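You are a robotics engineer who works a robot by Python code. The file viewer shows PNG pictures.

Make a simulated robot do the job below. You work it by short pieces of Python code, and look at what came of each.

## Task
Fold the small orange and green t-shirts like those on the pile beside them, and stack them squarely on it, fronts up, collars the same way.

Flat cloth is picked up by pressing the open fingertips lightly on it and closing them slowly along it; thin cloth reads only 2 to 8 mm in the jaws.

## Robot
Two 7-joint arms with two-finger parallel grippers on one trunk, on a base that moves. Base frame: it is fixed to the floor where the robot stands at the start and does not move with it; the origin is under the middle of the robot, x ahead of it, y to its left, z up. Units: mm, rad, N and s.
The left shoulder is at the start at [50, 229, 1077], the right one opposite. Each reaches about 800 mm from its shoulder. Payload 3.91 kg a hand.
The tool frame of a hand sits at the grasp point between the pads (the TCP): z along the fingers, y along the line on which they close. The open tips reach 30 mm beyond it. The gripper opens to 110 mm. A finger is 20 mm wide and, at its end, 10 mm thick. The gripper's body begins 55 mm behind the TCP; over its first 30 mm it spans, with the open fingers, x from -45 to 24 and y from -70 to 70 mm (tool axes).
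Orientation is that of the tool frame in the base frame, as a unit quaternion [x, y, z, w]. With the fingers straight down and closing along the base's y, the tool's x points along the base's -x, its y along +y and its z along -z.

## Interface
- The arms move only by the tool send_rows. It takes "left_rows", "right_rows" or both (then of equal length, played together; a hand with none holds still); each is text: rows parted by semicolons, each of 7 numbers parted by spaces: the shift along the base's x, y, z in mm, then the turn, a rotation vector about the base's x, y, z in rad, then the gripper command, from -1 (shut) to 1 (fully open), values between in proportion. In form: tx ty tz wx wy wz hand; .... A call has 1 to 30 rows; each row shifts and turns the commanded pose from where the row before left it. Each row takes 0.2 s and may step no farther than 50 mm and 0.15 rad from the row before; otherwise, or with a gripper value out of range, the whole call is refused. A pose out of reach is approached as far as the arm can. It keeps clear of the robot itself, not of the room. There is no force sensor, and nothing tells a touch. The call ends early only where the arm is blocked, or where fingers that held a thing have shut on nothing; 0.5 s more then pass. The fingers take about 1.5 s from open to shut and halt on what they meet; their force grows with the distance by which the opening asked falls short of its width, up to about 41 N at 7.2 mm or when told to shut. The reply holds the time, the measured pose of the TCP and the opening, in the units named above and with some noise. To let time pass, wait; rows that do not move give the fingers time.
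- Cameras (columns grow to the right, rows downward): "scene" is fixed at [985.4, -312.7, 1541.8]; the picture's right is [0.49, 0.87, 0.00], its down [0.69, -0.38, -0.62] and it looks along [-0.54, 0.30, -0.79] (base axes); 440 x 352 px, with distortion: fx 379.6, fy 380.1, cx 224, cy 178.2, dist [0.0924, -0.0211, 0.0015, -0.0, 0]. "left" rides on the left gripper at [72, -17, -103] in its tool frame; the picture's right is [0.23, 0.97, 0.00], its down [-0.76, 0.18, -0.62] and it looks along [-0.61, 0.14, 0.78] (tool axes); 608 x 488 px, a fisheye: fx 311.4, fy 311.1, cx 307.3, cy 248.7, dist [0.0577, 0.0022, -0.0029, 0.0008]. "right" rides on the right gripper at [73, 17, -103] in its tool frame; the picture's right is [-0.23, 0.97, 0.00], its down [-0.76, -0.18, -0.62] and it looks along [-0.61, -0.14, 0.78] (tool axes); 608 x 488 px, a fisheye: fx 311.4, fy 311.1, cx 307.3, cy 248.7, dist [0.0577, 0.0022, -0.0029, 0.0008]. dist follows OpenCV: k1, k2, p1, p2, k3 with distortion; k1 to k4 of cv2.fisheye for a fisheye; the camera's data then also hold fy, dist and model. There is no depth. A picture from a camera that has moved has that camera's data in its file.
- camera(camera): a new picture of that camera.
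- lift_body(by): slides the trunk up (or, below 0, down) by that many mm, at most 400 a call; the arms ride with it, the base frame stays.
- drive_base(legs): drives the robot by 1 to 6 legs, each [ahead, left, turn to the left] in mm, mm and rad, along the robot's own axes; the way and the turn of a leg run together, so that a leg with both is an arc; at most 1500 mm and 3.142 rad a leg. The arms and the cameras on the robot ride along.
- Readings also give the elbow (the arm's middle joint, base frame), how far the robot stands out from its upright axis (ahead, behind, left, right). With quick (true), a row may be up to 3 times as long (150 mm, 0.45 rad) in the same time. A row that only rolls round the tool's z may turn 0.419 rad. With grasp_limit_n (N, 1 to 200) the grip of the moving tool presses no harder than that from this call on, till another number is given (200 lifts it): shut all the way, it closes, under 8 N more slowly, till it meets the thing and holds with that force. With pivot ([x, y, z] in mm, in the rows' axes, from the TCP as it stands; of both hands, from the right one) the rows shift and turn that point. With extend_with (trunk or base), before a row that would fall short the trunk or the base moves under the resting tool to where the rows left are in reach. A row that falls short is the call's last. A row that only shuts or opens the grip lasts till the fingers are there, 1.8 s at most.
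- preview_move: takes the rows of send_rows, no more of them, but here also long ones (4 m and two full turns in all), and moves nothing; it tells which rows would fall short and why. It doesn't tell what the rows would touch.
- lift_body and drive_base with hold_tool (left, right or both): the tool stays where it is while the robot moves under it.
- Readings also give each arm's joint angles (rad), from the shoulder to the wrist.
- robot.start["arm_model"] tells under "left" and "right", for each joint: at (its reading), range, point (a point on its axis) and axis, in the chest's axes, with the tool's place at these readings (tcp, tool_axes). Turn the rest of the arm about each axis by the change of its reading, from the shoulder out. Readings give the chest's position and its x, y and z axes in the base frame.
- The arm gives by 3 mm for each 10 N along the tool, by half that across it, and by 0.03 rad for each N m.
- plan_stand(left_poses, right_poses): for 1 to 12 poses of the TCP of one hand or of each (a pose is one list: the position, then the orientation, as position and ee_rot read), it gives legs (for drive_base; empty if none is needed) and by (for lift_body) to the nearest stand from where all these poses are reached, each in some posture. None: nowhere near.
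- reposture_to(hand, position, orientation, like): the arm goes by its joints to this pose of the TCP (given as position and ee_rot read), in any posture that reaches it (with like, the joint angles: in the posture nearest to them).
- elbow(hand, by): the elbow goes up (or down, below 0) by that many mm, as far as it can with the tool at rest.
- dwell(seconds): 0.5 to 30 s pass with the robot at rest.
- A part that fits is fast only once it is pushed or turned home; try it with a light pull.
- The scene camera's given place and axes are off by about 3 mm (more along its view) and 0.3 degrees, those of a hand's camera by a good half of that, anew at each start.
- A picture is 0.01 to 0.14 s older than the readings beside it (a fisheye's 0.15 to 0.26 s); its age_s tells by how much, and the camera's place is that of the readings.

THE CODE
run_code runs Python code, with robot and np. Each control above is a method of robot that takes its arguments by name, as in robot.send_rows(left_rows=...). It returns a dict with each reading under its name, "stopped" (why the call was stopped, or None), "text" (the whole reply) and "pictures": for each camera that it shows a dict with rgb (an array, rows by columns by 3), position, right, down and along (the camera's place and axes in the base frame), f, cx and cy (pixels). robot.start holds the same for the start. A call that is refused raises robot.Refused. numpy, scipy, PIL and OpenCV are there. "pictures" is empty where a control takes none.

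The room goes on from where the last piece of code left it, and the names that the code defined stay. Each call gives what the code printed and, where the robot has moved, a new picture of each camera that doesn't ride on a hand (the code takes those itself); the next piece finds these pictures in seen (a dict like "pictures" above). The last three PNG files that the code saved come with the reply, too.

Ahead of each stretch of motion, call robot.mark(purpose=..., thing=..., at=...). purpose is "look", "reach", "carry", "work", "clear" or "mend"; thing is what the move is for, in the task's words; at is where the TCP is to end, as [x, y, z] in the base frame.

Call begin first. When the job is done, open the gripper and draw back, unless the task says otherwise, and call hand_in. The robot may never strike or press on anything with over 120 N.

Request:
begin()

```text
The code runs in /workdir/runs/start0.
t: 0.0
left_position: [434.5, 238.0, 1018.1]
left_ee_rot: [0.0, 1.0, 0.0, 0.004]
left_width: 110.0
left_joint angles: [2.032, 0.909, -1.74, 1.824, -1.257, 1.686, -2.231]
left_elbow: [236.2, 461.2, 1165.8]
right_position: [378.2, -179.6, 1088.5]
right_ee_rot: [0.0, 1.0, -0.002, -0.004]
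right_width: 110.0
right_joint angles: [2.267, 0.787, -1.756, 1.892, -1.005, 1.724, -2.039]
right_elbow: [231.0, -434.8, 1224.0]
trunk travel left (down, up): [-297.0, 206.0]
robot x, y, heading: [1.6, -2.0, 0.002]
stands out: [480.0, 300.0, 530.0, 500.0]
chest position: [-0.0, 0.1, 1077.3]
chest axes: [[1.0, 0.0, 0.0], [0.0, 1.0, 0.0], [0.0, 0.0, 1.0]]
at 0 s; pictures: scene
```

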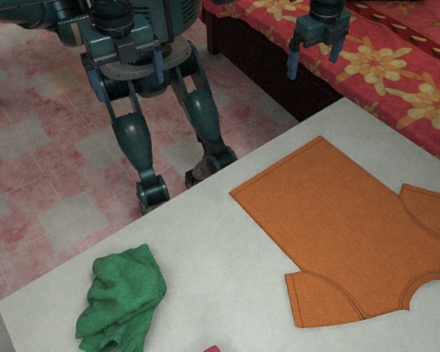

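```python
from PIL import Image
import json
def save(p,name,s=1):
    im=Image.fromarray(p['rgb'])
    if s!=1: im=im.resize((int(im.width*s),int(im.height*s)),Image.LANCZOS)
    im.save(name)
print({k:v for k,v in robot.start.items() if k not in('pictures','text')})
pl=robot.camera(camera='left')['pictures']['left']
pr=robot.camera(camera='right')['pictures']['right']
ps=robot.camera(camera='scene')['pictures']['scene']
for p in (pl,pr,ps): print({k:v for k,v in p.items() if k!='rgb'})
save(pl,'l.png',1.5);save(pr,'r.png',1.5);save(ps,'s.png',2.5)
```

```text
{'stopped': None, 't': 0.0, 'left_position': [434.5, 238.0, 1018.1], 'left_ee_rot': [0.0, 1.0, 0.0, 0.004], 'left_width': 110.0, 'left_joint angles': [2.032, 0.909, -1.74, 1.824, -1.257, 1.686, -2.231], 'left_elbow': [236.2, 461.2, 1165.8], 'right_position': [378.2, -179.6, 1088.5], 'right_ee_rot': [0.0, 1.0, -0.002, -0.004], 'right_width': 110.0, 'right_joint angles': [2.267, 0.787, -1.756, 1.892, -1.005, 1.724, -2.039], 'right_elbow': [231.0, -434.8, 1224.0], 'trunk travel left (down, up)': [-297.0, 206.0], 'robot x, y, heading': [1.6, -2.0, 0.002], 'stands out': [480.0, 300.0, 530.0, 500.0], 'chest position': [-0.0, 0.1, 1077.3], 'chest axes': [[1.0, 0.0, 0.0], [0.0, 1.0, 0.0], [0.0, 0.0, 1.0]], 'arm_model': {'left': {'at': [2.03191, 0.90862, -1.74027, 1.82474, -1.25594, 1.68651, -2.23036], 'range': [[-1.15192, 2.96706], [-0.40143, 2.56563], [-2.56563, 2.56563], [0.03491, 2.51327], [-2.86234, 2.86234], [-2.00713, 2.00713], [-3.00197, 3.00197]], 'point': [[50.0, 164.6, 0.0], [50.0, 229.0, 0.0], [101.2, 302.3, 25.4], [236.1, 461.4, 88.7], [309.0, 398.3, 106.5], [433.1, 238.2, 131.0], [433.5, 238.2, 76.0]], 'axis': [[0.0, -1.0, 0.0], [-0.445, 0.0, 0.8955], [-0.5506, -0.7887, -0.2736], [0.3196, 0.1037, -0.9419], [-0.6081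, 0.7847, -0.12], [0.7899, 0.6132, 0.0067], [-0.0081, -0.0005, 1.0]], 'slides': [False, False, False, False, False, False, False], 'tcp': [434.6, 238.3, -59.0], 'tool_axes': [[-1.0, -0.0005, -0.0081], [-0.0005, 1.0, 0.0005], [0.0081, 0.0005, -1.0]]}, 'right': {'at': [2.26701, 0.78662, -1.7551, 1.89264, -1.00514, 1.72439, -2.03837], 'range': [[-1.15192, 2.96706], [-0.40143, 2.56563], [-2.56563, 2.56563], [0.03491, 2.51327], [-2.86234, 2.86234], [-2.00713, 2.00713], [-3.00197, 3.00197]], 'point': [[50.0, -164.6, 0.0], [50.0, -229.0, 0.0], [100.4, -294.8, 42.1], [231.0, -434.6, 146.5], [288.3, -358.9, 171.1], [379.4, -178.9, 201.1], [379.1, -179.1, 146.1]], 'axis': [[0.0, -1.0, 0.0], [0.6413, 0.0, -0.7673], [0.5419, -0.708, 0.4529], [-0.5309, 0.1295, 0.8375], [0.4468, 0.8825, 0.1468], [-0.8925, 0.4511, 0.0046], [-0.0069, -0.0035, -1.0]], 'slides': [False, False, False, False, False, False, False], 'tcp': [378.1, -179.5, 11.1], 'tool_axes': [[-1.0, 0.0004, 0.0069], [0.0004, 1.0, -0.0035], [-0.0069, -0.0035, -1.0]]}}}
{'position': array([ 361.9,  220.9, 1120.9]), 'right': array([-0.2272,  0.9738, -0.0018]), 'down': array([0.7563, 0.1776, 0.6295]), 'along': array([ 0.6134,  0.1416, -0.7769]), 'f': 311.4, 'cx': 307.3, 'cy': 248.7, 'fy': 311.1, 'dist': array([ 0.0577,  0.0022, -0.0029,  0.0008]), 'model': 'fisheye', 'age_s': 0.195}
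{'position': array([ 305.9, -162.9, 1191.1]), 'right': array([ 0.2282,  0.9737, -0.0054]), 'down': array([ 0.7654, -0.1759,  0.6191]), 'along': array([ 0.6017, -0.1454, -0.7853]), 'f': 311.4, 'cx': 307.3, 'cy': 248.7, 'fy': 311.1, 'dist': array([ 0.0577,  0.0022, -0.0029,  0.0008]), 'model': 'fisheye', 'age_s': 0.222}
{'position': array([ 985.4, -312.7, 1541.8]), 'right': array([0.4877, 0.873 , 0.    ]), 'down': array([ 0.6875, -0.3841, -0.6163]), 'along': array([-0.538 ,  0.3006, -0.7875]), 'f': 379.6, 'cx': 224.0, 'cy': 178.2, 'fy': 380.1, 'dist': array([ 0.0924, -0.0211,  0.0015, -0.    ,  0.    ]), 'model': 'radial', 'age_s': 0.133}
at 0 s; pictures: l.png, r.png, s.png
```

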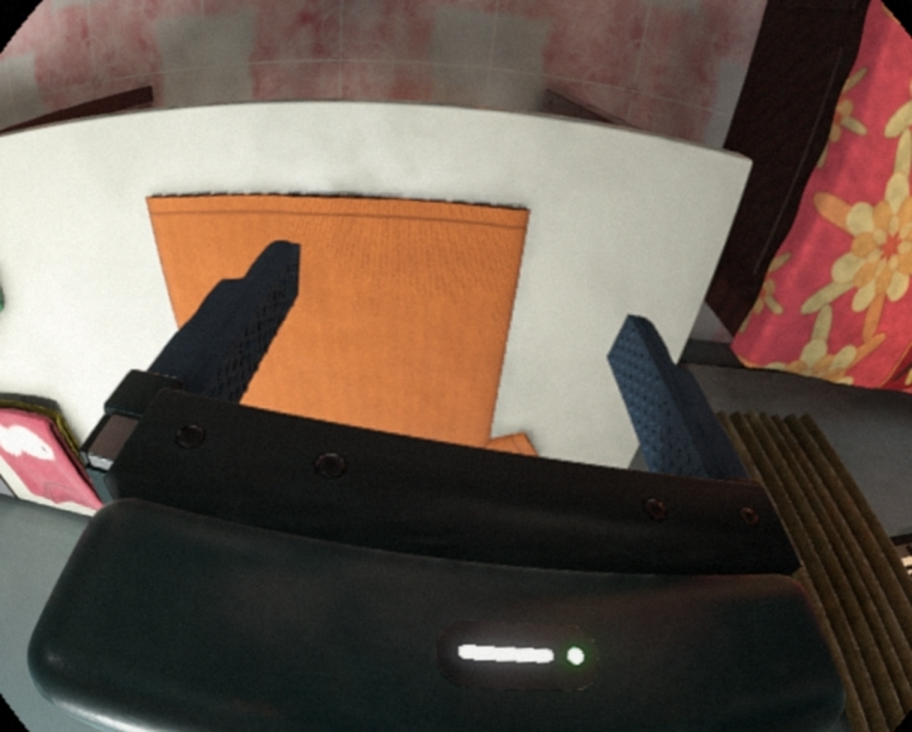

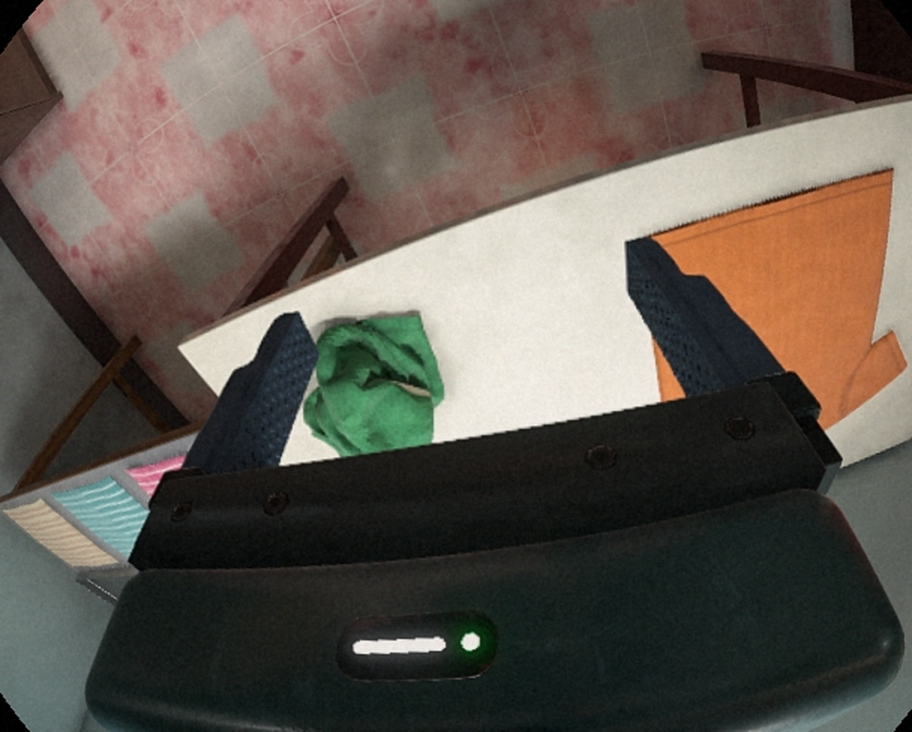

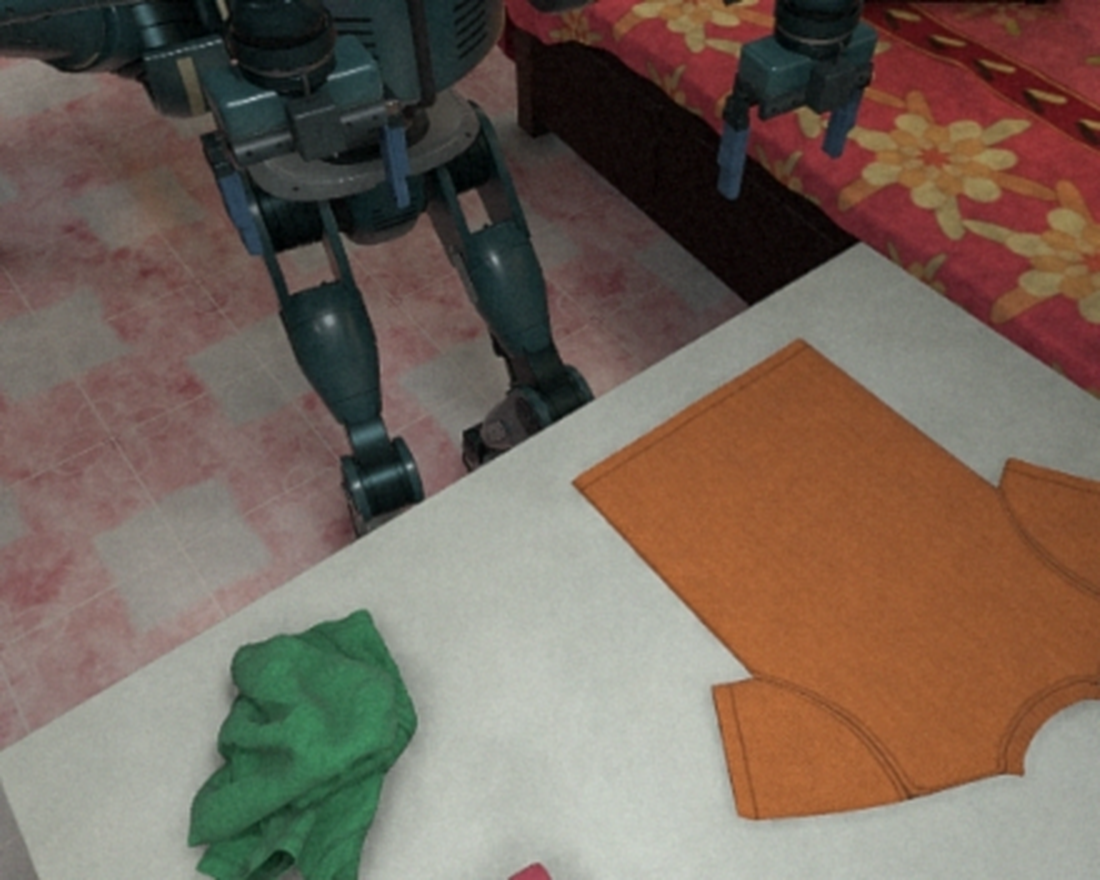

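```python
import cv2
from scipy.spatial.transform import Rotation as Rot
def Kof(p): return np.array([[p['f'],0,p['cx']],[0,p.get('fy',p['f']),p['cy']],[0,0,1.]])
def Rof(p): return np.array([p['right'],p['down'],p['along']],float)
def ray(p,uv):
    uv=np.array(uv,float).reshape(-1,1,2)
    if p['model']=='fisheye': n=cv2.fisheye.undistortPoints(uv,Kof(p),np.array(p['dist'],float))
    else: n=cv2.undistortPoints(uv,Kof(p),np.array(p['dist'],float))
    n=n.reshape(-1,2); d=np.c_[n,np.ones(len(n))]@Rof(p)
    return d/np.linalg.norm(d,axis=1)[:,None]
def onz(p,uv,z):
    d=ray(p,uv); o=np.array(p['position'],float)
    return o+d*((z-o[2])/d[:,2])[:,None]
def proj(p,X):
    X=np.array(X,float).reshape(-1,3); c=(X-np.array(p['position']))@Rof(p).T
    k=np.array(p['dist'],float); K=Kof(p)
    if p['model']=='fisheye':
        r=np.hypot(c[:,0],c[:,1])+1e-9; th=np.arctan2(r,c[:,2])
        td=th*(1+k[0]*th**2+k[1]*th**4+k[2]*th**6+k[3]*th**8)
        x=c[:,0]/r*td;y=c[:,1]/r*td
    else:
        a=c[:,0]/c[:,2];b=c[:,1]/c[:,2];r2=a*a+b*b
        g=1+k[0]*r2+k[1]*r2**2+k[4]*r2**3
        x=a*g+2*k[2]*a*b+k[3]*(r2+2*a*a); y=b*g+k[2]*(r2+2*b*b)+2*k[3]*a*b
        bad=(r2>1.5)|(c[:,2]<=0); x[bad]=1e3
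    return np.c_[K[0,0]*x+K[0,2],K[1,1]*y+K[1,2]]
def tri(obs):
    A=np.zeros((3,3));b=np.zeros(3)
    for p,uv in obs:
        d=ray(p,uv)[0];M=np.eye(3)-np.outer(d,d);A+=M;b+=M@np.array(p['position'])
    X=np.linalg.solve(A,b)
    return X,[np.round(proj(p,X)[0]-uv,1) for p,uv in obs]
for nm,o in dict(
 hemR=[(ps,np.array([573,483])/2.5-.3),(pl,np.array([147,198])/1.5-.2)],
 hemL=[(ps,np.array([802,339])/2.5-.3),(pl,np.array([529,209])/1.5-.2),(pr,np.array([892,168])/1.5-.2)],
 tabL=[(ps,np.array([862,241])/2.5-.3),(pl,np.array([751,159])/1.5-.2)],
 pit=[(ps,np.array([1000,486])/2.5-.3),(pl,np.array([490,440])/1.5-.2),(pr,np.array([872,345])/1.5-.2)],
 ).items(): print(nm,tri(o))
```

```text
hemR (array([509.36234866, -25.50113934, 768.66483517]), [array([2.5, 0.8]), array([-3.7, -3.3])])
hemL (array([460.87122191, 293.83204854, 767.48161545]), [array([0.8, 1.5]), array([-2.8, -6.4]), array([3.8, 1.9])])
tabL (array([369.3643834 , 449.82655853, 782.55252634]), [array([ 0.7, -0.3]), array([-1.3, -1.2])])
pit (array([714.21990533, 332.17786521, 770.60047065]), [array([0.1, 1. ]), array([-1.4, -4.1]), array([2.9, 2.2])])
at 0 s; pictures: none, as the robot has not moved
```

```python
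from PIL import ImageDraw
ZT=768.
def ortho(p,name=None,z=None,xr=(300,1100),yr=(-650,550),s=1.0,grid=True):
    z=ZT if z is None else z
    # image: up = +x, left = +y
    H=int((xr[1]-xr[0])*s);W=int((yr[1]-yr[0])*s)
    xs=xr[1]-(np.arange(H)+.5)/s; ys=yr[1]-(np.arange(W)+.5)/s
    X=np.stack([np.repeat(xs,W),np.tile(ys,H),np.full(H*W,z)],1)
    uv=proj(p,X).astype(np.float32).reshape(H,W,2)
    im=cv2.remap(p['rgb'],uv[...,0],uv[...,1],cv2.INTER_CUBIC)
    raw=im.copy()
    if name:
        I=Image.fromarray(im);d=ImageDraw.Draw(I,'RGBA')
        st=100 if s<1.5 else 50
        if grid:
          for x in range(int(np.ceil(xr[0]/st))*st,int(xr[1])+1,st):
            d.line([(0,(xr[1]-x)*s),(W,(xr[1]-x)*s)],fill=(0,0,255,60));d.text((2,(xr[1]-x)*s),str(x),fill=(0,0,255,255))
          for y in range(int(np.ceil(yr[0]/st))*st,int(yr[1])+1,st):
            d.line([((yr[1]-y)*s,0),((yr[1]-y)*s,H)],fill=(0,0,255,60));d.text(((yr[1]-y)*s+2,2),str(y),fill=(0,0,255,255))
        I.save(name)
    return raw
ortho(ps,'os.png');ortho(pl,'ol.png');ortho(pr,'or.png')
```

```text
at 0 s; pictures: os.png, ol.png, or.png
```

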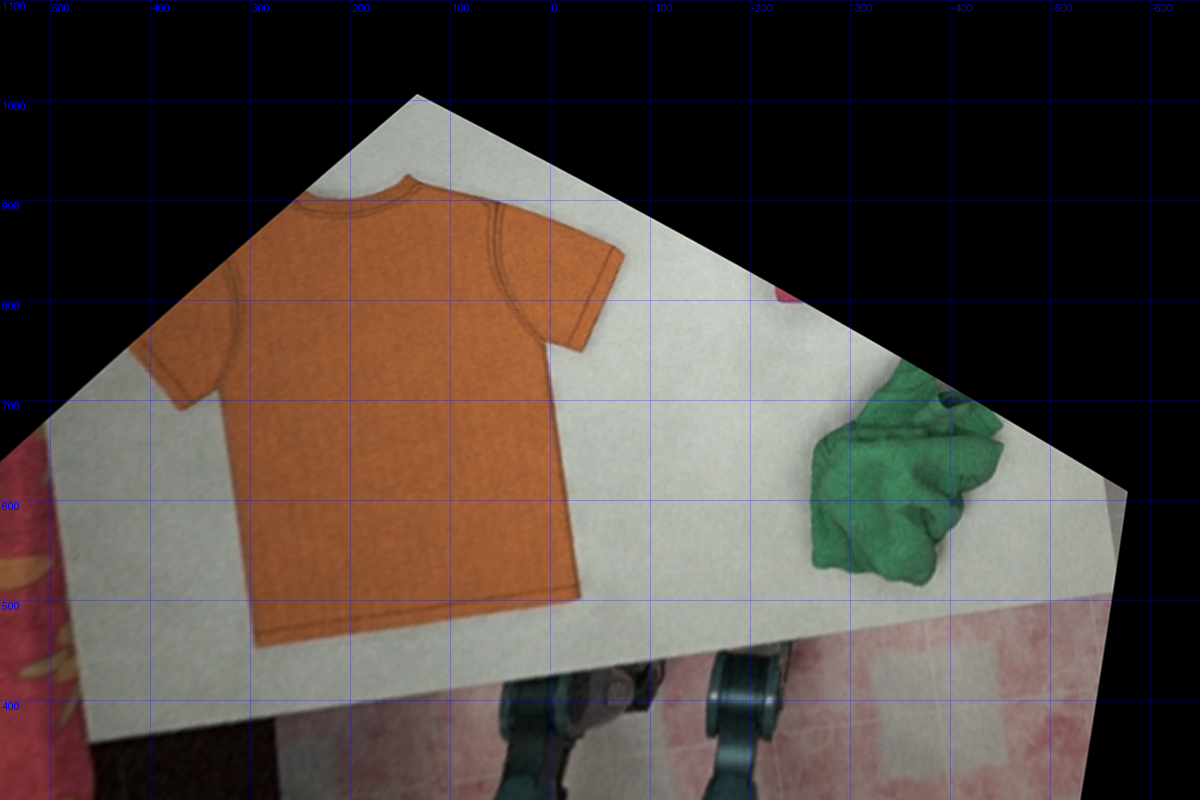

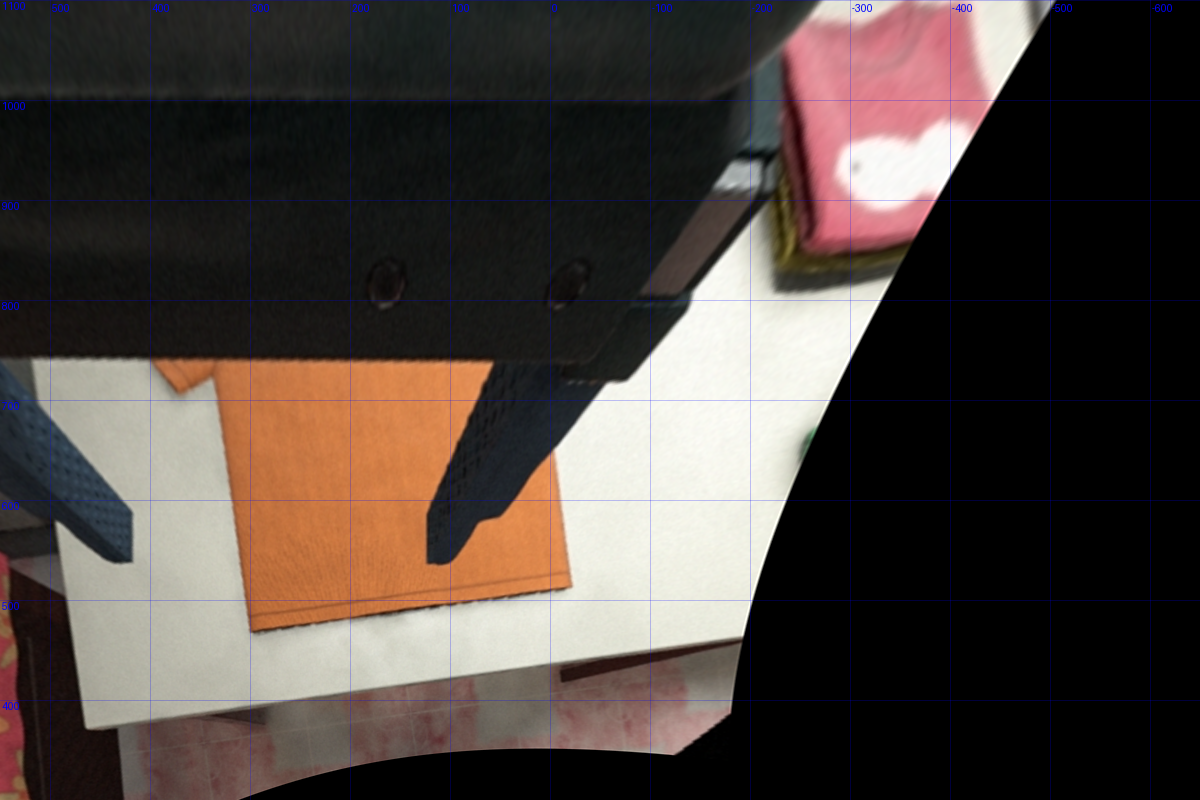

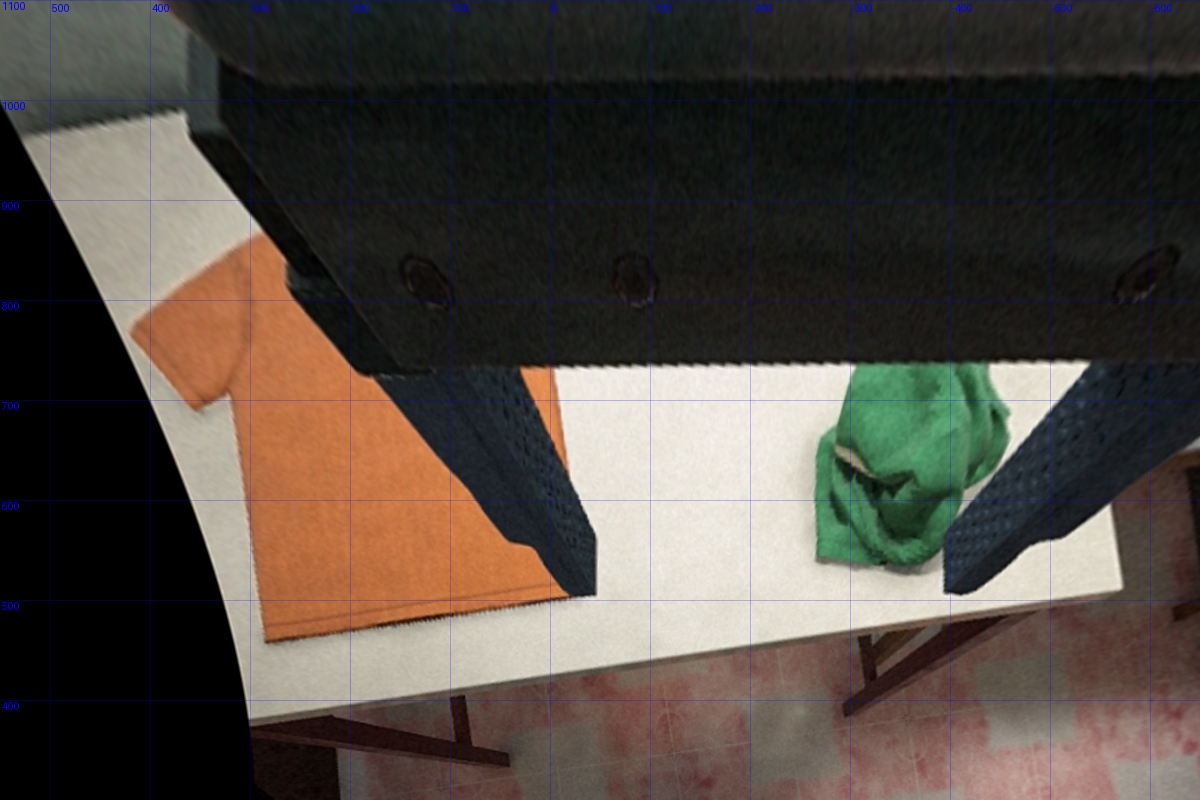

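```python
I=Image.fromarray(ps['rgb']).crop((40,0,300,240)).resize((1040,960),Image.LANCZOS)
I=Image.fromarray((255*(np.asarray(I)/255.)**0.6).astype(np.uint8))
d=ImageDraw.Draw(I)
def P(X): 
    uv=proj(ps,X); return [((a+.5-40)*4,(b+.5)*4) for a,b in uv]
for z in range(0,1100,100):
    q=P([[0,0,z]])[0]; d.ellipse([q[0]-3,q[1]-3,q[0]+3,q[1]+3],fill='yellow'); d.text((q[0]+5,q[1]),str(z),fill='yellow')
a=np.linspace(0,2*np.pi,60)
d.line(P(np.c_[150*np.cos(a),150*np.sin(a),0*a+720]),fill='cyan')
I.save('b.png')
save({'rgb':pl['rgb'][230:370,0:110]},'pz.png',6)
yaw=np.radians(8.35)
U=np.array([np.cos(yaw),np.sin(yaw),0]);V=np.array([-np.sin(yaw),np.cos(yaw),0]);Z=np.array([0,0,1.])
def B(u,v,z): return u*U+v*V+z*Z
def T(X): X=np.array(X,float); return np.stack([X@U,X@V,X@Z],-1)
def quat(tilt=0,roll=0):
    R=Rot.from_euler('z',yaw)*Rot.from_euler('y',-tilt)*Rot.from_euler('z',roll)*Rot.from_quat([0,1,0,0])
    return R.as_quat()
for tilt in (0,0.5,0.8):
  for u in (900,980):
    print(tilt,u,robot.plan_stand(left_poses=[list(B(u,-360,840))+list(quat(tilt,np.pi))],right_poses=[list(B(u,-500,840))+list(quat(tilt,np.pi))])['text'])
```

```text
0 900 legs: None
by: None
0 980 legs: None
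by: None
0.5 900 legs: [[300.0, -225.0, 0.0]]
by: -100.0
0.5 980 legs: None
by: None
0.8 900 legs: [[300.0, -225.0, 0.0]]
by: -100.0
0.8 980 legs: None
by: None
at 0 s; pictures: scene, b.png, pz.png
```

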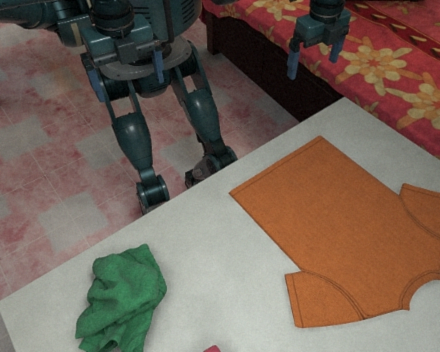

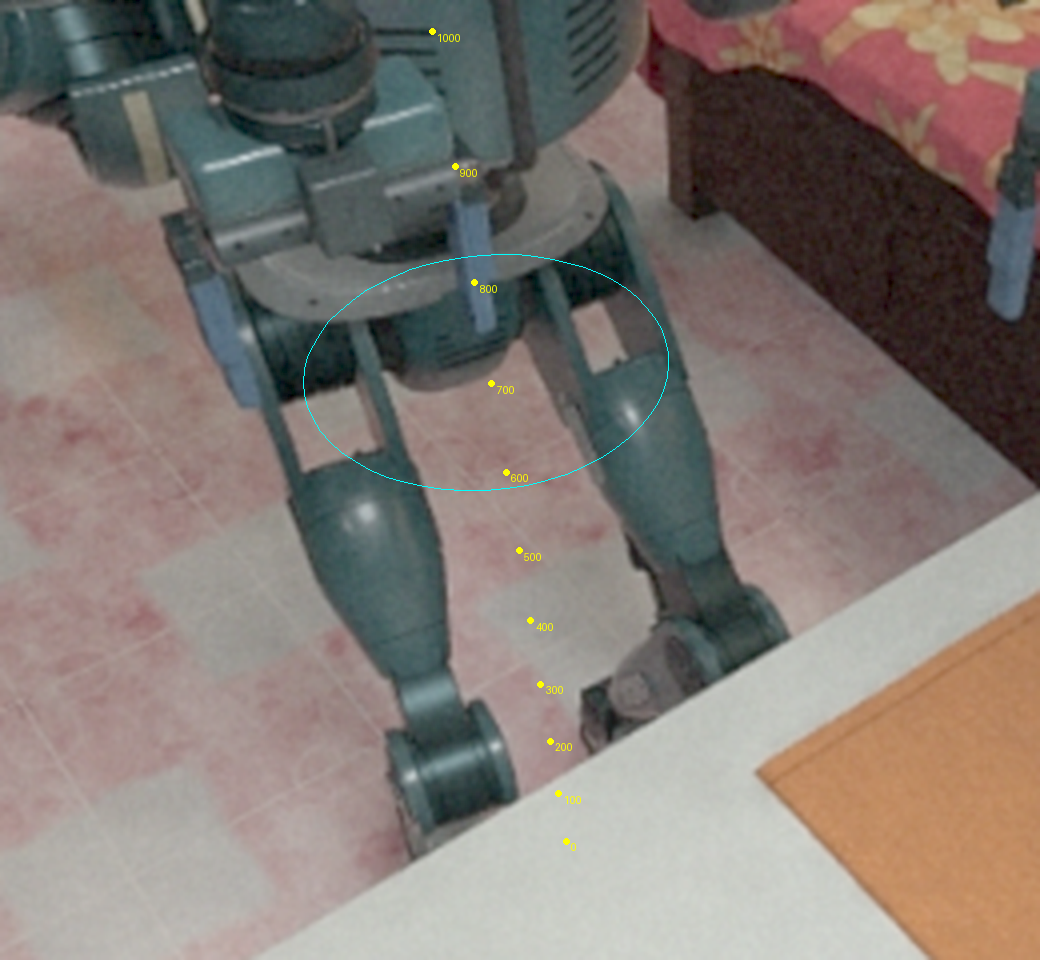

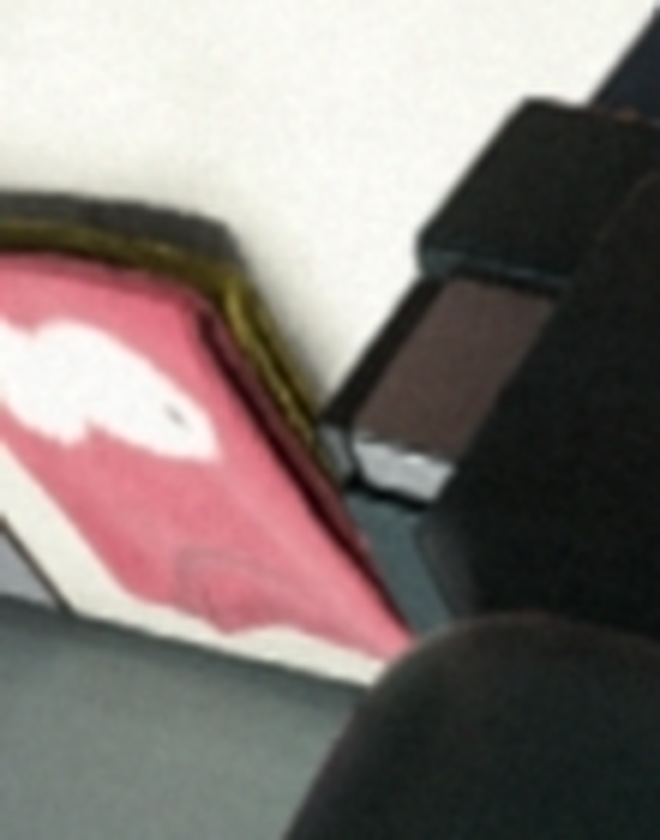

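```python
for nm,o in dict(
 footR=[(pr,np.array([345,179])/1.5),(pl,np.array([152,87])/1.5)],
 footL=[(pr,np.array([702,54])/1.5),(pl,np.array([547,90])/1.5)]).items():
    X,e=tri(o);print(nm,T(X),e)
print(T(onz(pr,[[345/1.5,190/1.5],[702/1.5,66/1.5],[750/1.5,80/1.5],[755/1.5,125/1.5],[333/1.5,220/1.5],[350/1.5,260/1.5],[240/1.5,305/1.5]],0)))
# knees assuming symmetric
for z in (350,400,450,500):
    print(z,onz(ps,[[40+450/4,770/4],[40+735/4,640/4]],z).round())
for z in (700,750,800,850):
    print(z,onz(ps,[[40+315/4,302/4],[40+588/4,215/4]],z).round())
g=lambda p,g_: {'rgb':(255*(p['rgb']/255.)**g_).astype(np.uint8)}
save({'rgb':g(pr,.5)['rgb'][0:260]},'r.png',2)
save({'rgb':g(pl,.5)['rgb'][0:130]},'l.png',2)
AM=robot.start['arm_model']
def fk(h,q,full=False):
    m=AM[h];R=np.eye(3);t=np.zeros(3);pts=[];axs=[]
    for i in range(7):
        a=np.array(m['axis'][i]);a=a/np.linalg.norm(a);p=np.array(m['point'][i])
        pts.append(R@p+t);axs.append(R@a)
        Ri=Rot.from_rotvec(a*(q[i]-m['at'][i])).as_matrix()
        t=t+R@(p-Ri@p);R=R@Ri
    P_=R@np.array(m['tcp'])+t;Rt=R@np.array(m['tool_axes']).T
    return (P_,Rt,np.array(pts),np.array(axs)) if full else (P_,Rt)
print(fk('left',AM['left']['at']))
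```

```text
footR [ 461.03340855 -618.56971478  -49.46808486] [array([0.2, 1.2]), array([ 0.2, -1.2])]
footL [459.60732656 374.81572786 -51.28805986] [array([0. , 2.5]), array([ 1. , -2.5])]
[[  475.56120308  -614.59094083     0.        ]
 [  472.40764482   346.2235074      0.        ]
 [  534.63306019   475.28307899     0.        ]
 [  656.36206145   471.74391844     0.        ]
 [  536.27596803  -684.50503244     0.        ]
 [  660.88793185  -697.95125676     0.        ]
 [  649.22242983 -1097.8177015      0.        ]]
350 [[  98. -133.  350.]
 [  87.  188.  350.]]
400 [[ 135. -140.  400.]
 [ 125.  167.  400.]]
450 [[ 172. -148.  450.]
 [ 163.  146.  450.]]
500 [[ 209. -155.  500.]
 [ 200.  125.  500.]]
700 [[-170.  -91.  700.]
 [-173.  176.  700.]]
750 [[-102. -104.  750.]
 [-104.  147.  750.]]
800 [[ -33. -117.  800.]
 [ -35.  118.  800.]]
850 [[  36. -130.  850.]
 [  34.   89.  850.]]
(array([434.6, 238.3, -59. ]), array([[-1.0e+00, -5.0e-04,  8.1e-03],
       [-5.0e-04,  1.0e+00,  5.0e-04],
       [-8.1e-03,  5.0e-04, -1.0e+00]]))
at 0 s; pictures: r.png, l.png
```

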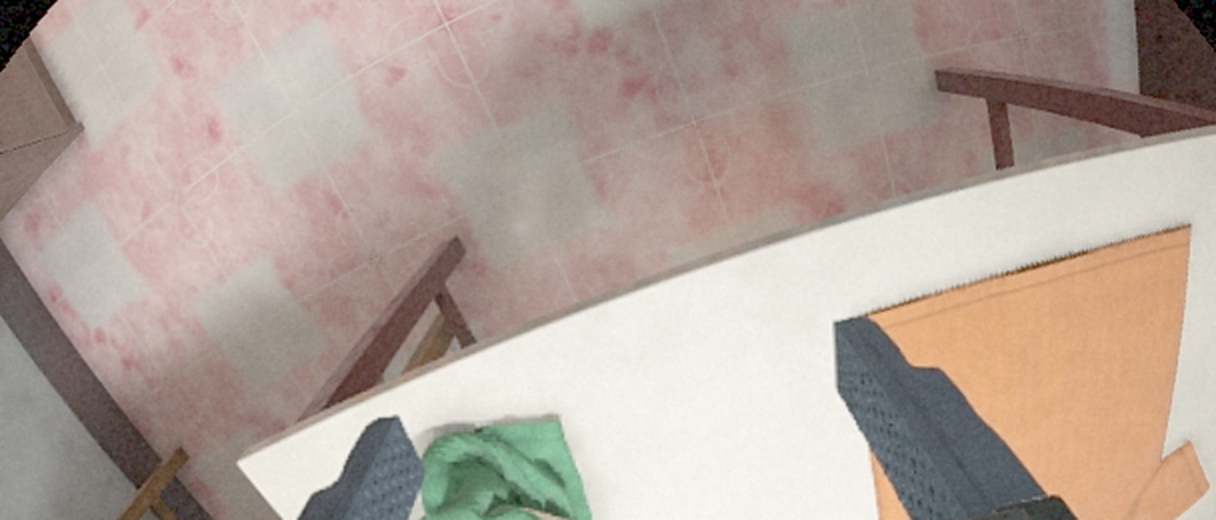

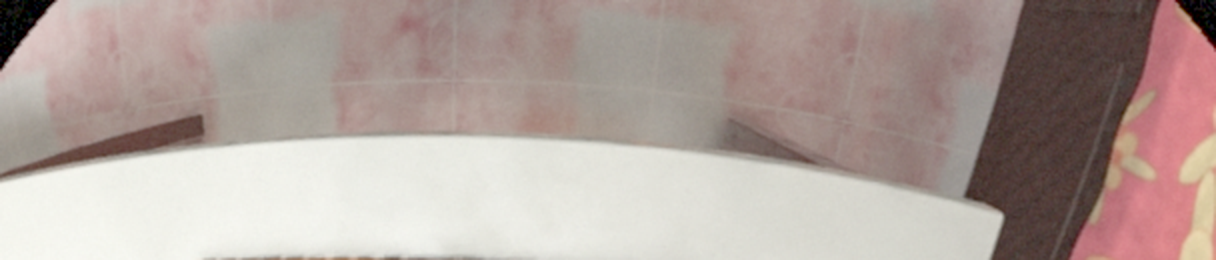

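```python
def ony(p,uv,y):
    d=ray(p,uv);o=np.array(p['position']);return o+d*((y-o[1])/d[:,1])[:,None]
c=lambda a,b:[40+a/4,b/4]
print('chest line',ony(ps,[c(527,165),c(505,10)],0).round())
print('pelvis',ony(ps,[c(455,345),c(470,275)],0).round())
print('thigh R',ony(ps,[c(320,350),c(365,515),c(420,670),c(455,790)],-148).round())
print('thigh L',ony(ps,[c(590,260),c(632,415),c(705,560),c(745,650)],148).round())
from scipy.optimize import least_squares
def ik(h,Pc,Rc,q0=None,w=0.02):
    m=AM[h];lo,hi=np.array(m['range']).T
    q0=np.clip(np.array(m['at'] if q0 is None else q0),lo+.03,hi-.03)
    def f(q):
        p,R=fk(h,q);return np.r_[(p-Pc)/100,Rot.from_matrix(R@Rc.T).as_rotvec()*3,w*(q-q0)]
    r=least_squares(f,q0,bounds=(lo+.02,hi-.02));p,R=fk(h,r.x)
    return r.x,np.linalg.norm(p-Pc),np.linalg.norm(Rot.from_matrix(R@Rc.T).as_rotvec())
RT=Rot.from_euler('z',yaw)
def ori(roll=np.pi,fwd=0,side=0):
    """fingers down; roll about vertical (0: camera near, pi: camera far), then fingers tipped forward (+u) and sideways (+v)"""
    return RT*Rot.from_rotvec([side,-fwd,0])*Rot.from_euler('z',roll)*Rot.from_quat([0,1,0,0])
ST={}
def upd(r):
    for k,v in r.items():
        if k not in('pictures','text'): ST[k]=v
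    return r
upd(robot.start)
def show():
    for h in('left','right'):
        R=RT.inv()*Rot.from_quat(ST[h+'_ee_rot']);M=R.as_matrix()
        print(h,'uvz',T(ST[h+'_position']).round(1),'w',ST[h+'_width'],'z',M[:,2].round(2),'x',M[:,0].round(2),'q',np.round(ST[h+'_joint angles'],2),'elb',T(ST[h+'_elbow']).round())
    b=ST['robot x, y, heading'];print('base',T([b[0],b[1],0]).round(1),round(b[2]-yaw,3),'chest',T(ST['chest position']).round(),'t',ST['t'],'stopped',ST['stopped'])
def orthoT(p,name=None,z=None,ur=(380,1080),vr=(-680,450),s=1.0,st=None,gam=1):
    z=ZT if z is None else z
    H=int((ur[1]-ur[0])*s);W=int((vr[1]-vr[0])*s)
    us=ur[1]-(np.arange(H)+.5)/s; vs=vr[1]-(np.arange(W)+.5)/s
    X=np.repeat(us,W)[:,None]*U+np.tile(vs,H)[:,None]*V+z*Z
    uv=proj(p,X).astype(np.float32).reshape(H,W,2)
    im=cv2.remap(p['rgb'],uv[...,0],uv[...,1],cv2.INTER_CUBIC)
    if name:
        I=Image.fromarray((255*(im/255.)**gam).astype(np.uint8));d=ImageDraw.Draw(I,'RGBA')
        st=st or (100 if s<1.5 else 50)
        for x in range(int(np.ceil(ur[0]/st))*st,int(ur[1])+1,st):
            d.line([(0,(ur[1]-x)*s),(W,(ur[1]-x)*s)],fill=(0,0,255,50));d.text((2,(ur[1]-x)*s),str(x),fill=(0,80,255,255))
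        for y in range(int(np.ceil(vr[0]/st))*st,int(vr[1])+1,st):
            d.line([((vr[1]-y)*s,0),((vr[1]-y)*s,H)],fill=(0,0,255,50));d.text(((vr[1]-y)*s+2,2),str(y),fill=(0,80,255,255))
        I.save(name)
    return im
def cam(n):
    return robot.camera(camera=n)['pictures'][n]
ps0,pl0,pr0=ps,pl,pr
orthoT(ps,'os.png',ur=(400,1000),vr=(-300,400),s=1.6)
```

```text
chest line [[ 152.    0.  985.]
 [ 148.    0. 1081.]]
pelvis [[-81.   0. 682.]
 [ -4.   0. 803.]]
thigh R [[  99. -148.  859.]
 [  98. -148.  699.]
 [ 154. -148.  569.]
 [ 173. -148.  420.]]
thigh L [[-112.  148.  699.]
 [ -43.  148.  569.]
 [ 101.  148.  502.]
 [ 178.  148.  450.]]
at 0 s; pictures: os.png
```

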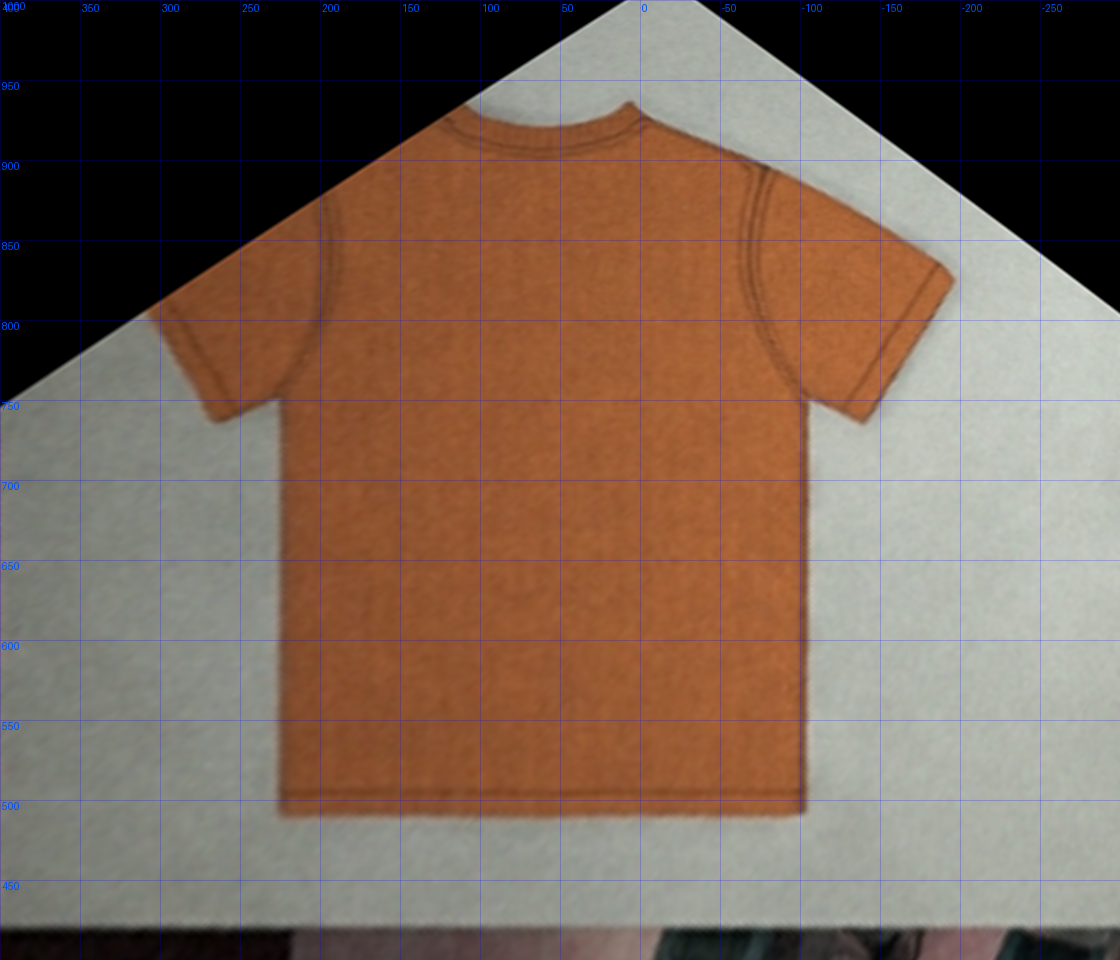

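```python
def drive_to(u,v,head=0.,**kw):
    x,y,h=ST['robot x, y, heading'];tg=B(u,v,0)[:2];dh=yaw+head-h
    d=tg-np.array([x,y]);a=h+dh/2
    k=1 if abs(dh)<1e-6 else (dh/2)/np.sin(dh/2)
    leg=[float(k*(d[0]*np.cos(a)+d[1]*np.sin(a))),float(k*(-d[0]*np.sin(a)+d[1]*np.cos(a))),float(dh)]
    r=upd(robot.drive_base(legs=[leg],**kw));return r
robot.mark(purpose='reach',thing='orange t-shirt',at=list(B(660,-115,1088)))
r=drive_to(250,60);print(r['text']);show()
pr=cam('right');pl=cam('left');pr1,pl1=pr,pl
save(pr,'r.png',1.5);save(pl,'l.png',1.5);orthoT(pr,'or.png')
```

```text
t: 2.1
left_position: [633.7, 395.5, 1018.0]
left_ee_rot: [-0.071, 0.997, 0.0, 0.004]
left_width: 110.0
left_joint angles: [2.032, 0.909, -1.74, 1.826, -1.257, 1.686, -2.231]
left_elbow: [405.1, 588.1, 1166.1]
right_position: [637.3, -26.2, 1088.1]
right_ee_rot: [-0.072, 0.997, -0.002, -0.003]
right_width: 110.0
right_joint angles: [2.267, 0.787, -1.756, 1.892, -1.005, 1.724, -2.039]
right_elbow: [528.0, -300.3, 1224.2]
trunk travel left (down, up): [-297.0, 206.0]
robot x, y, heading: [238.8, 100.0, 0.143]
stands out: [480.0, 300.0, 530.0, 500.0]
chest position: [237.3, 97.7, 1077.2]
chest axes: [[0.9898, 0.1425, -0.0004], [-0.1425, 0.9898, -0.0002], [0.0004, 0.0003, 1.0]]
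left uvz [ 684.4  299.3 1018. ] w 110.0 z [ 0.01 -0.   -1.  ] x [-1.    0.   -0.01] q [ 2.03  0.91 -1.74  1.83 -1.26  1.69 -2.23] elb [ 486.  523. 1166.]
right uvz [ 626.7 -118.5 1088.1] w 110.0 z [-0.01 -0.   -1.  ] x [-1.    0.    0.01] q [ 2.27  0.79 -1.76  1.89 -1.    1.72 -2.04] elb [ 479. -374. 1224.]
base [250.8  64.3   0. ] -0.003 chest [ 249.   62. 1077.] t 2.1 stopped None
at 2 s; pictures: scene, r.png, l.png, or.png
```

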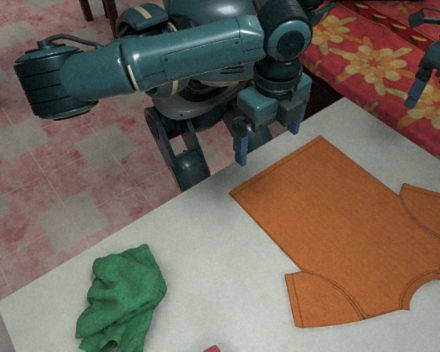

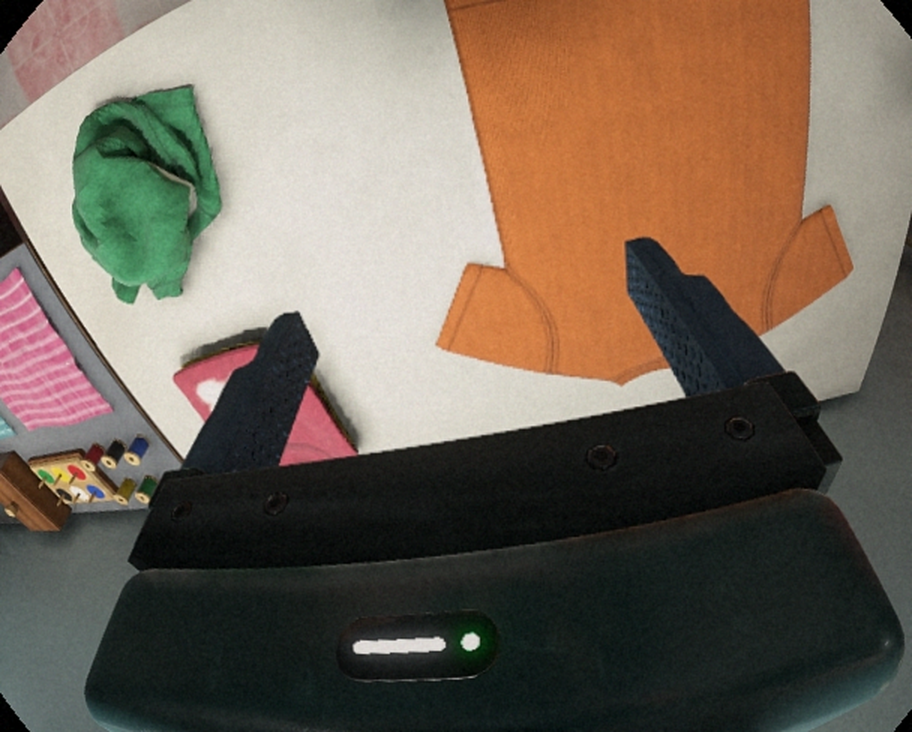

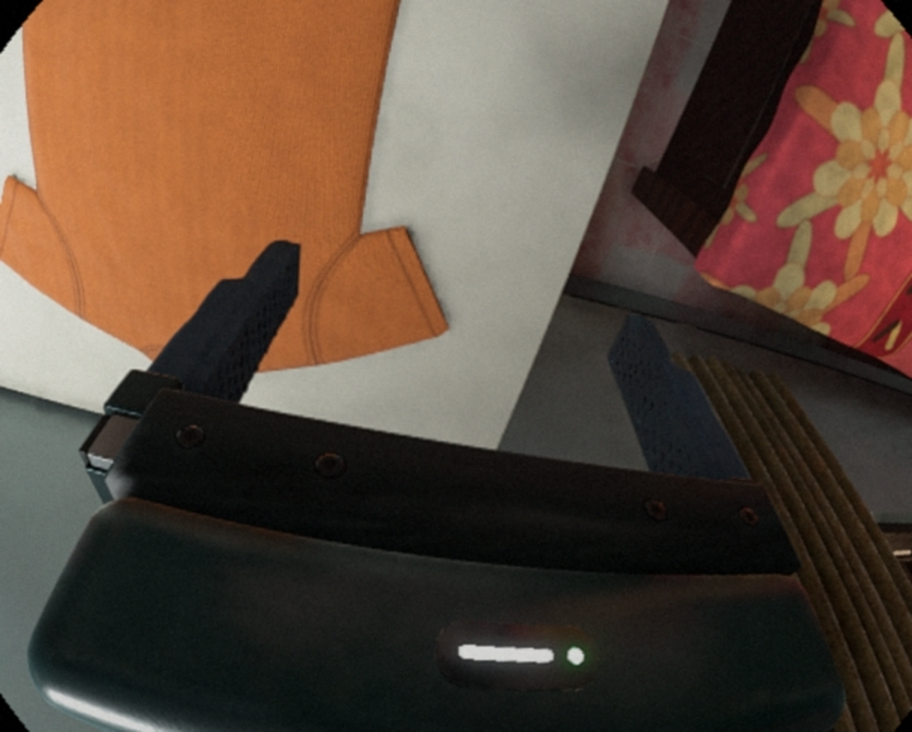

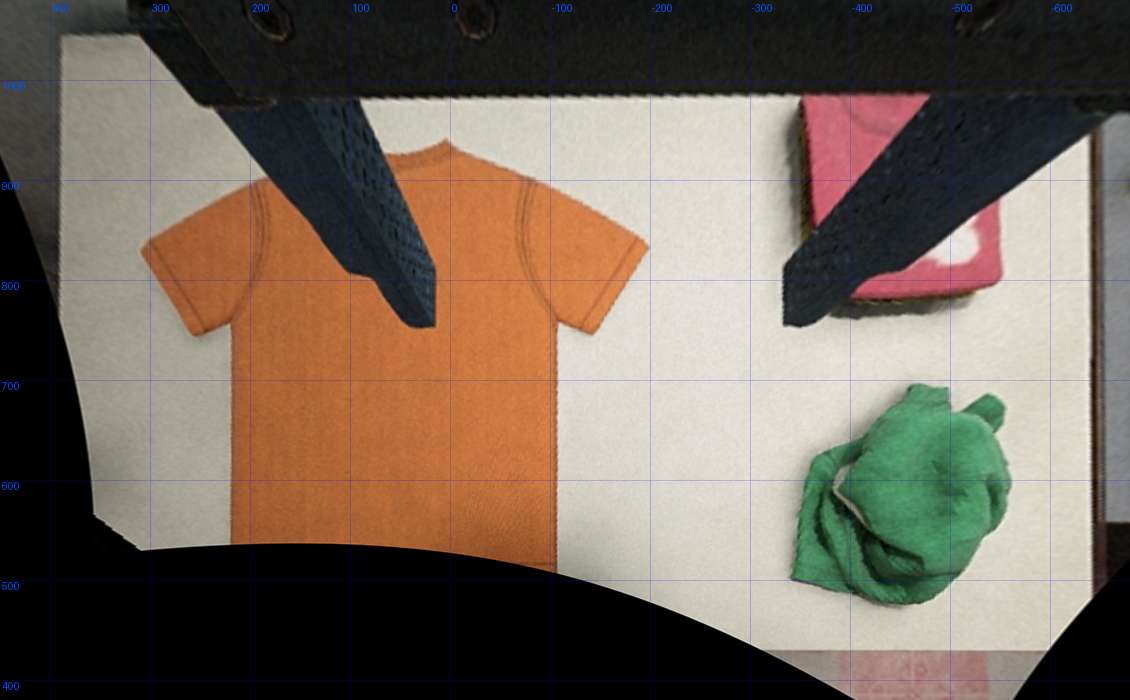

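```python
def omask(rgb):
    f=cv2.GaussianBlur(rgb.astype(np.float32),(0,0),0.7)
    return (f[...,0]-f[...,2])/(f.sum(2)+20)
def edgepts(p):
    rgb=p['rgb'];o=omask(rgb);big=cv2.resize(o,None,fx=4,fy=4,interpolation=cv2.INTER_CUBIC)
    m=(big>0.17).astype(np.uint8)
    n,lab,st,_=cv2.connectedComponentsWithStats(m)
    seed=[q for q in proj(p,[B(600,0,768),B(600,150,768),B(540,200,768)])]
    ks=[lab[int(q[1]*4),int(q[0]*4)] for q in seed if 0<q[1]*4<lab.shape[0] and 0<q[0]*4<lab.shape[1]]
    k=max([k for k in ks if k>0],key=lambda k:st[k,4])
    c=max(cv2.findContours((lab==k).astype(np.uint8),cv2.RETR_EXTERNAL,cv2.CHAIN_APPROX_NONE)[0],key=len)[::6,0,:]
    uv=(c+.5)/4-.5
    dark=cv2.dilate(((rgb[...,0]<75)&(o<0.1)).astype(np.uint8),np.ones((9,9)))
    ii=np.round(uv).astype(int).clip([0,0],[rgb.shape[1]-1,rgb.shape[0]-1])
    ok=(dark[ii[:,1],ii[:,0]]==0)&(uv[:,0]>3)&(uv[:,1]>3)&(uv[:,0]<rgb.shape[1]-4)&(uv[:,1]<rgb.shape[0]-4)
    return uv[ok]
pics=[ps0,pl0,pr0,pl1,pr1];E=[edgepts(p) for p in pics]
import matplotlib; matplotlib.use('Agg'); import matplotlib.pyplot as plt
fig,ax=plt.subplots(1,2,figsize=(16,9))
for a,z in zip(ax,(768,776)):
    for p,e,n in zip(pics,E,'ps0 pl0 pr0 pl1 pr1'.split()):
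        q=T(onz(p,e,z));a.plot(-q[:,1],q[:,0],'.',ms=2,label=n)
    a.set_aspect(1);a.legend();a.grid();a.set_title(str(z))
plt.tight_layout();plt.savefig('e.png',dpi=90)
```

```text
Traceback (most recent call last):
  File "code8", line 19, in <module>
    import matplotlib; matplotlib.use('Agg'); import matplotlib.pyplot as plt
    ^^^^^^^^^^^^^^^^^
ModuleNotFoundError: No module named 'matplotlib'
at 2 s; pictures: none, as the robot has not moved
```

```python
from scipy.spatial import cKDTree
def adj(p,d):
    q=dict(p);R=Rot.from_rotvec(d[3:6]).as_matrix()
    q['position']=np.array(p['position'])+d[:3]
    for k in('right','down','along'): q[k]=R@np.array(p[k])
    return q
def adjc(p,d):
    "correction in the camera's own axes"
    M=Rof(p);return adj(p,np.r_[d[:3]@M,d[3:6]@M])
def build(x):
    z=x[0];ds,dl,dr=x[1:7],x[7:13],x[13:19]
    return z,[adjc(ps0,ds),adjc(pl0,dl),adjc(pr0,dr),adjc(pl1,dl),adjc(pr1,dr)]
def allpts(x):
    z,P=build(x);return [T(onz(p,e,z))[:,:2] for p,e in zip(P,E)]
x=np.zeros(19);x[0]=770
sig=np.r_[50,[3,3,5],[.005]*3,[3.5]*3,[.008]*3,[3.5]*3,[.008]*3]
for it in range(8):
    Q=allpts(x);pairs=[]
    for i in range(5):
        for j in range(5):
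            if i==j: continue
            t=cKDTree(Q[j]);dd,nn=t.query(Q[i],k=7);ok=(dd[:,0]<(14 if it<3 else 5))
            idx=np.where(ok)[0][::3]
            if len(idx)<5: continue
            N=[];keep=[]
            for a in idx:
                w=Q[j][nn[a]];w0=w-w.mean(0);s=np.linalg.svd(w0,full_matrices=False)
                n_=s[2][1];tg=s[2][0]
                if abs((Q[i][a]-w.mean(0))@tg)<2.5 and s[1][1]<.25*s[1][0]: N.append(n_);keep.append(a)
            if keep: pairs.append((i,j,np.array(keep),nn[keep],np.array(N)))
    def f(x):
        Q=allpts(x);return np.concatenate([((Q[i][k]-Q[j][nn].mean(1))*N).sum(1)/6 for i,j,k,nn,N in pairs]+[(x-np.r_[770,np.zeros(18)])/sig])
    r=least_squares(f,x,x_scale=sig);x=r.x
print(x.round(4),np.sqrt(np.mean((r.fun[:-19]*6)**2)),np.sqrt(np.linalg.inv(r.jac.T@r.jac)[0,0]))
I=Image.new('RGB',(1200,1000),'white');d=ImageDraw.Draw(I)
for q,c_ in zip(allpts(x),['black','red','blue','orange','green']):
    for a,b in q: d.point(((350-b)*2,(960-a)*2),fill=c_)
for k in range(-200,351,50): d.line([((350-k)*2,0),((350-k)*2,1000)],fill=(220,220,220));d.text(((350-k)*2,0),str(k),fill='black')
for k in range(500,951,50): d.line([(0,(960-k)*2),(1200,(960-k)*2)],fill=(220,220,220));d.text((0,(960-k)*2),str(k),fill='black')
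I.save('e.png')
```

```text
[ 7.59688e+02  1.90920e+00  3.43480e+00 -6.91430e+00 -4.90000e-03
  4.70000e-03  2.00000e-04  1.31390e+00 -2.99150e+00 -5.33800e+00
  1.12000e-02  3.20000e-03 -6.70000e-03  1.28550e+00 -3.48360e+00
 -2.04400e-01 -4.00000e-03  6.80000e-03  5.90000e-03] 0.8789969261096233 2.5918945407108964
at 2 s; pictures: e.png
```

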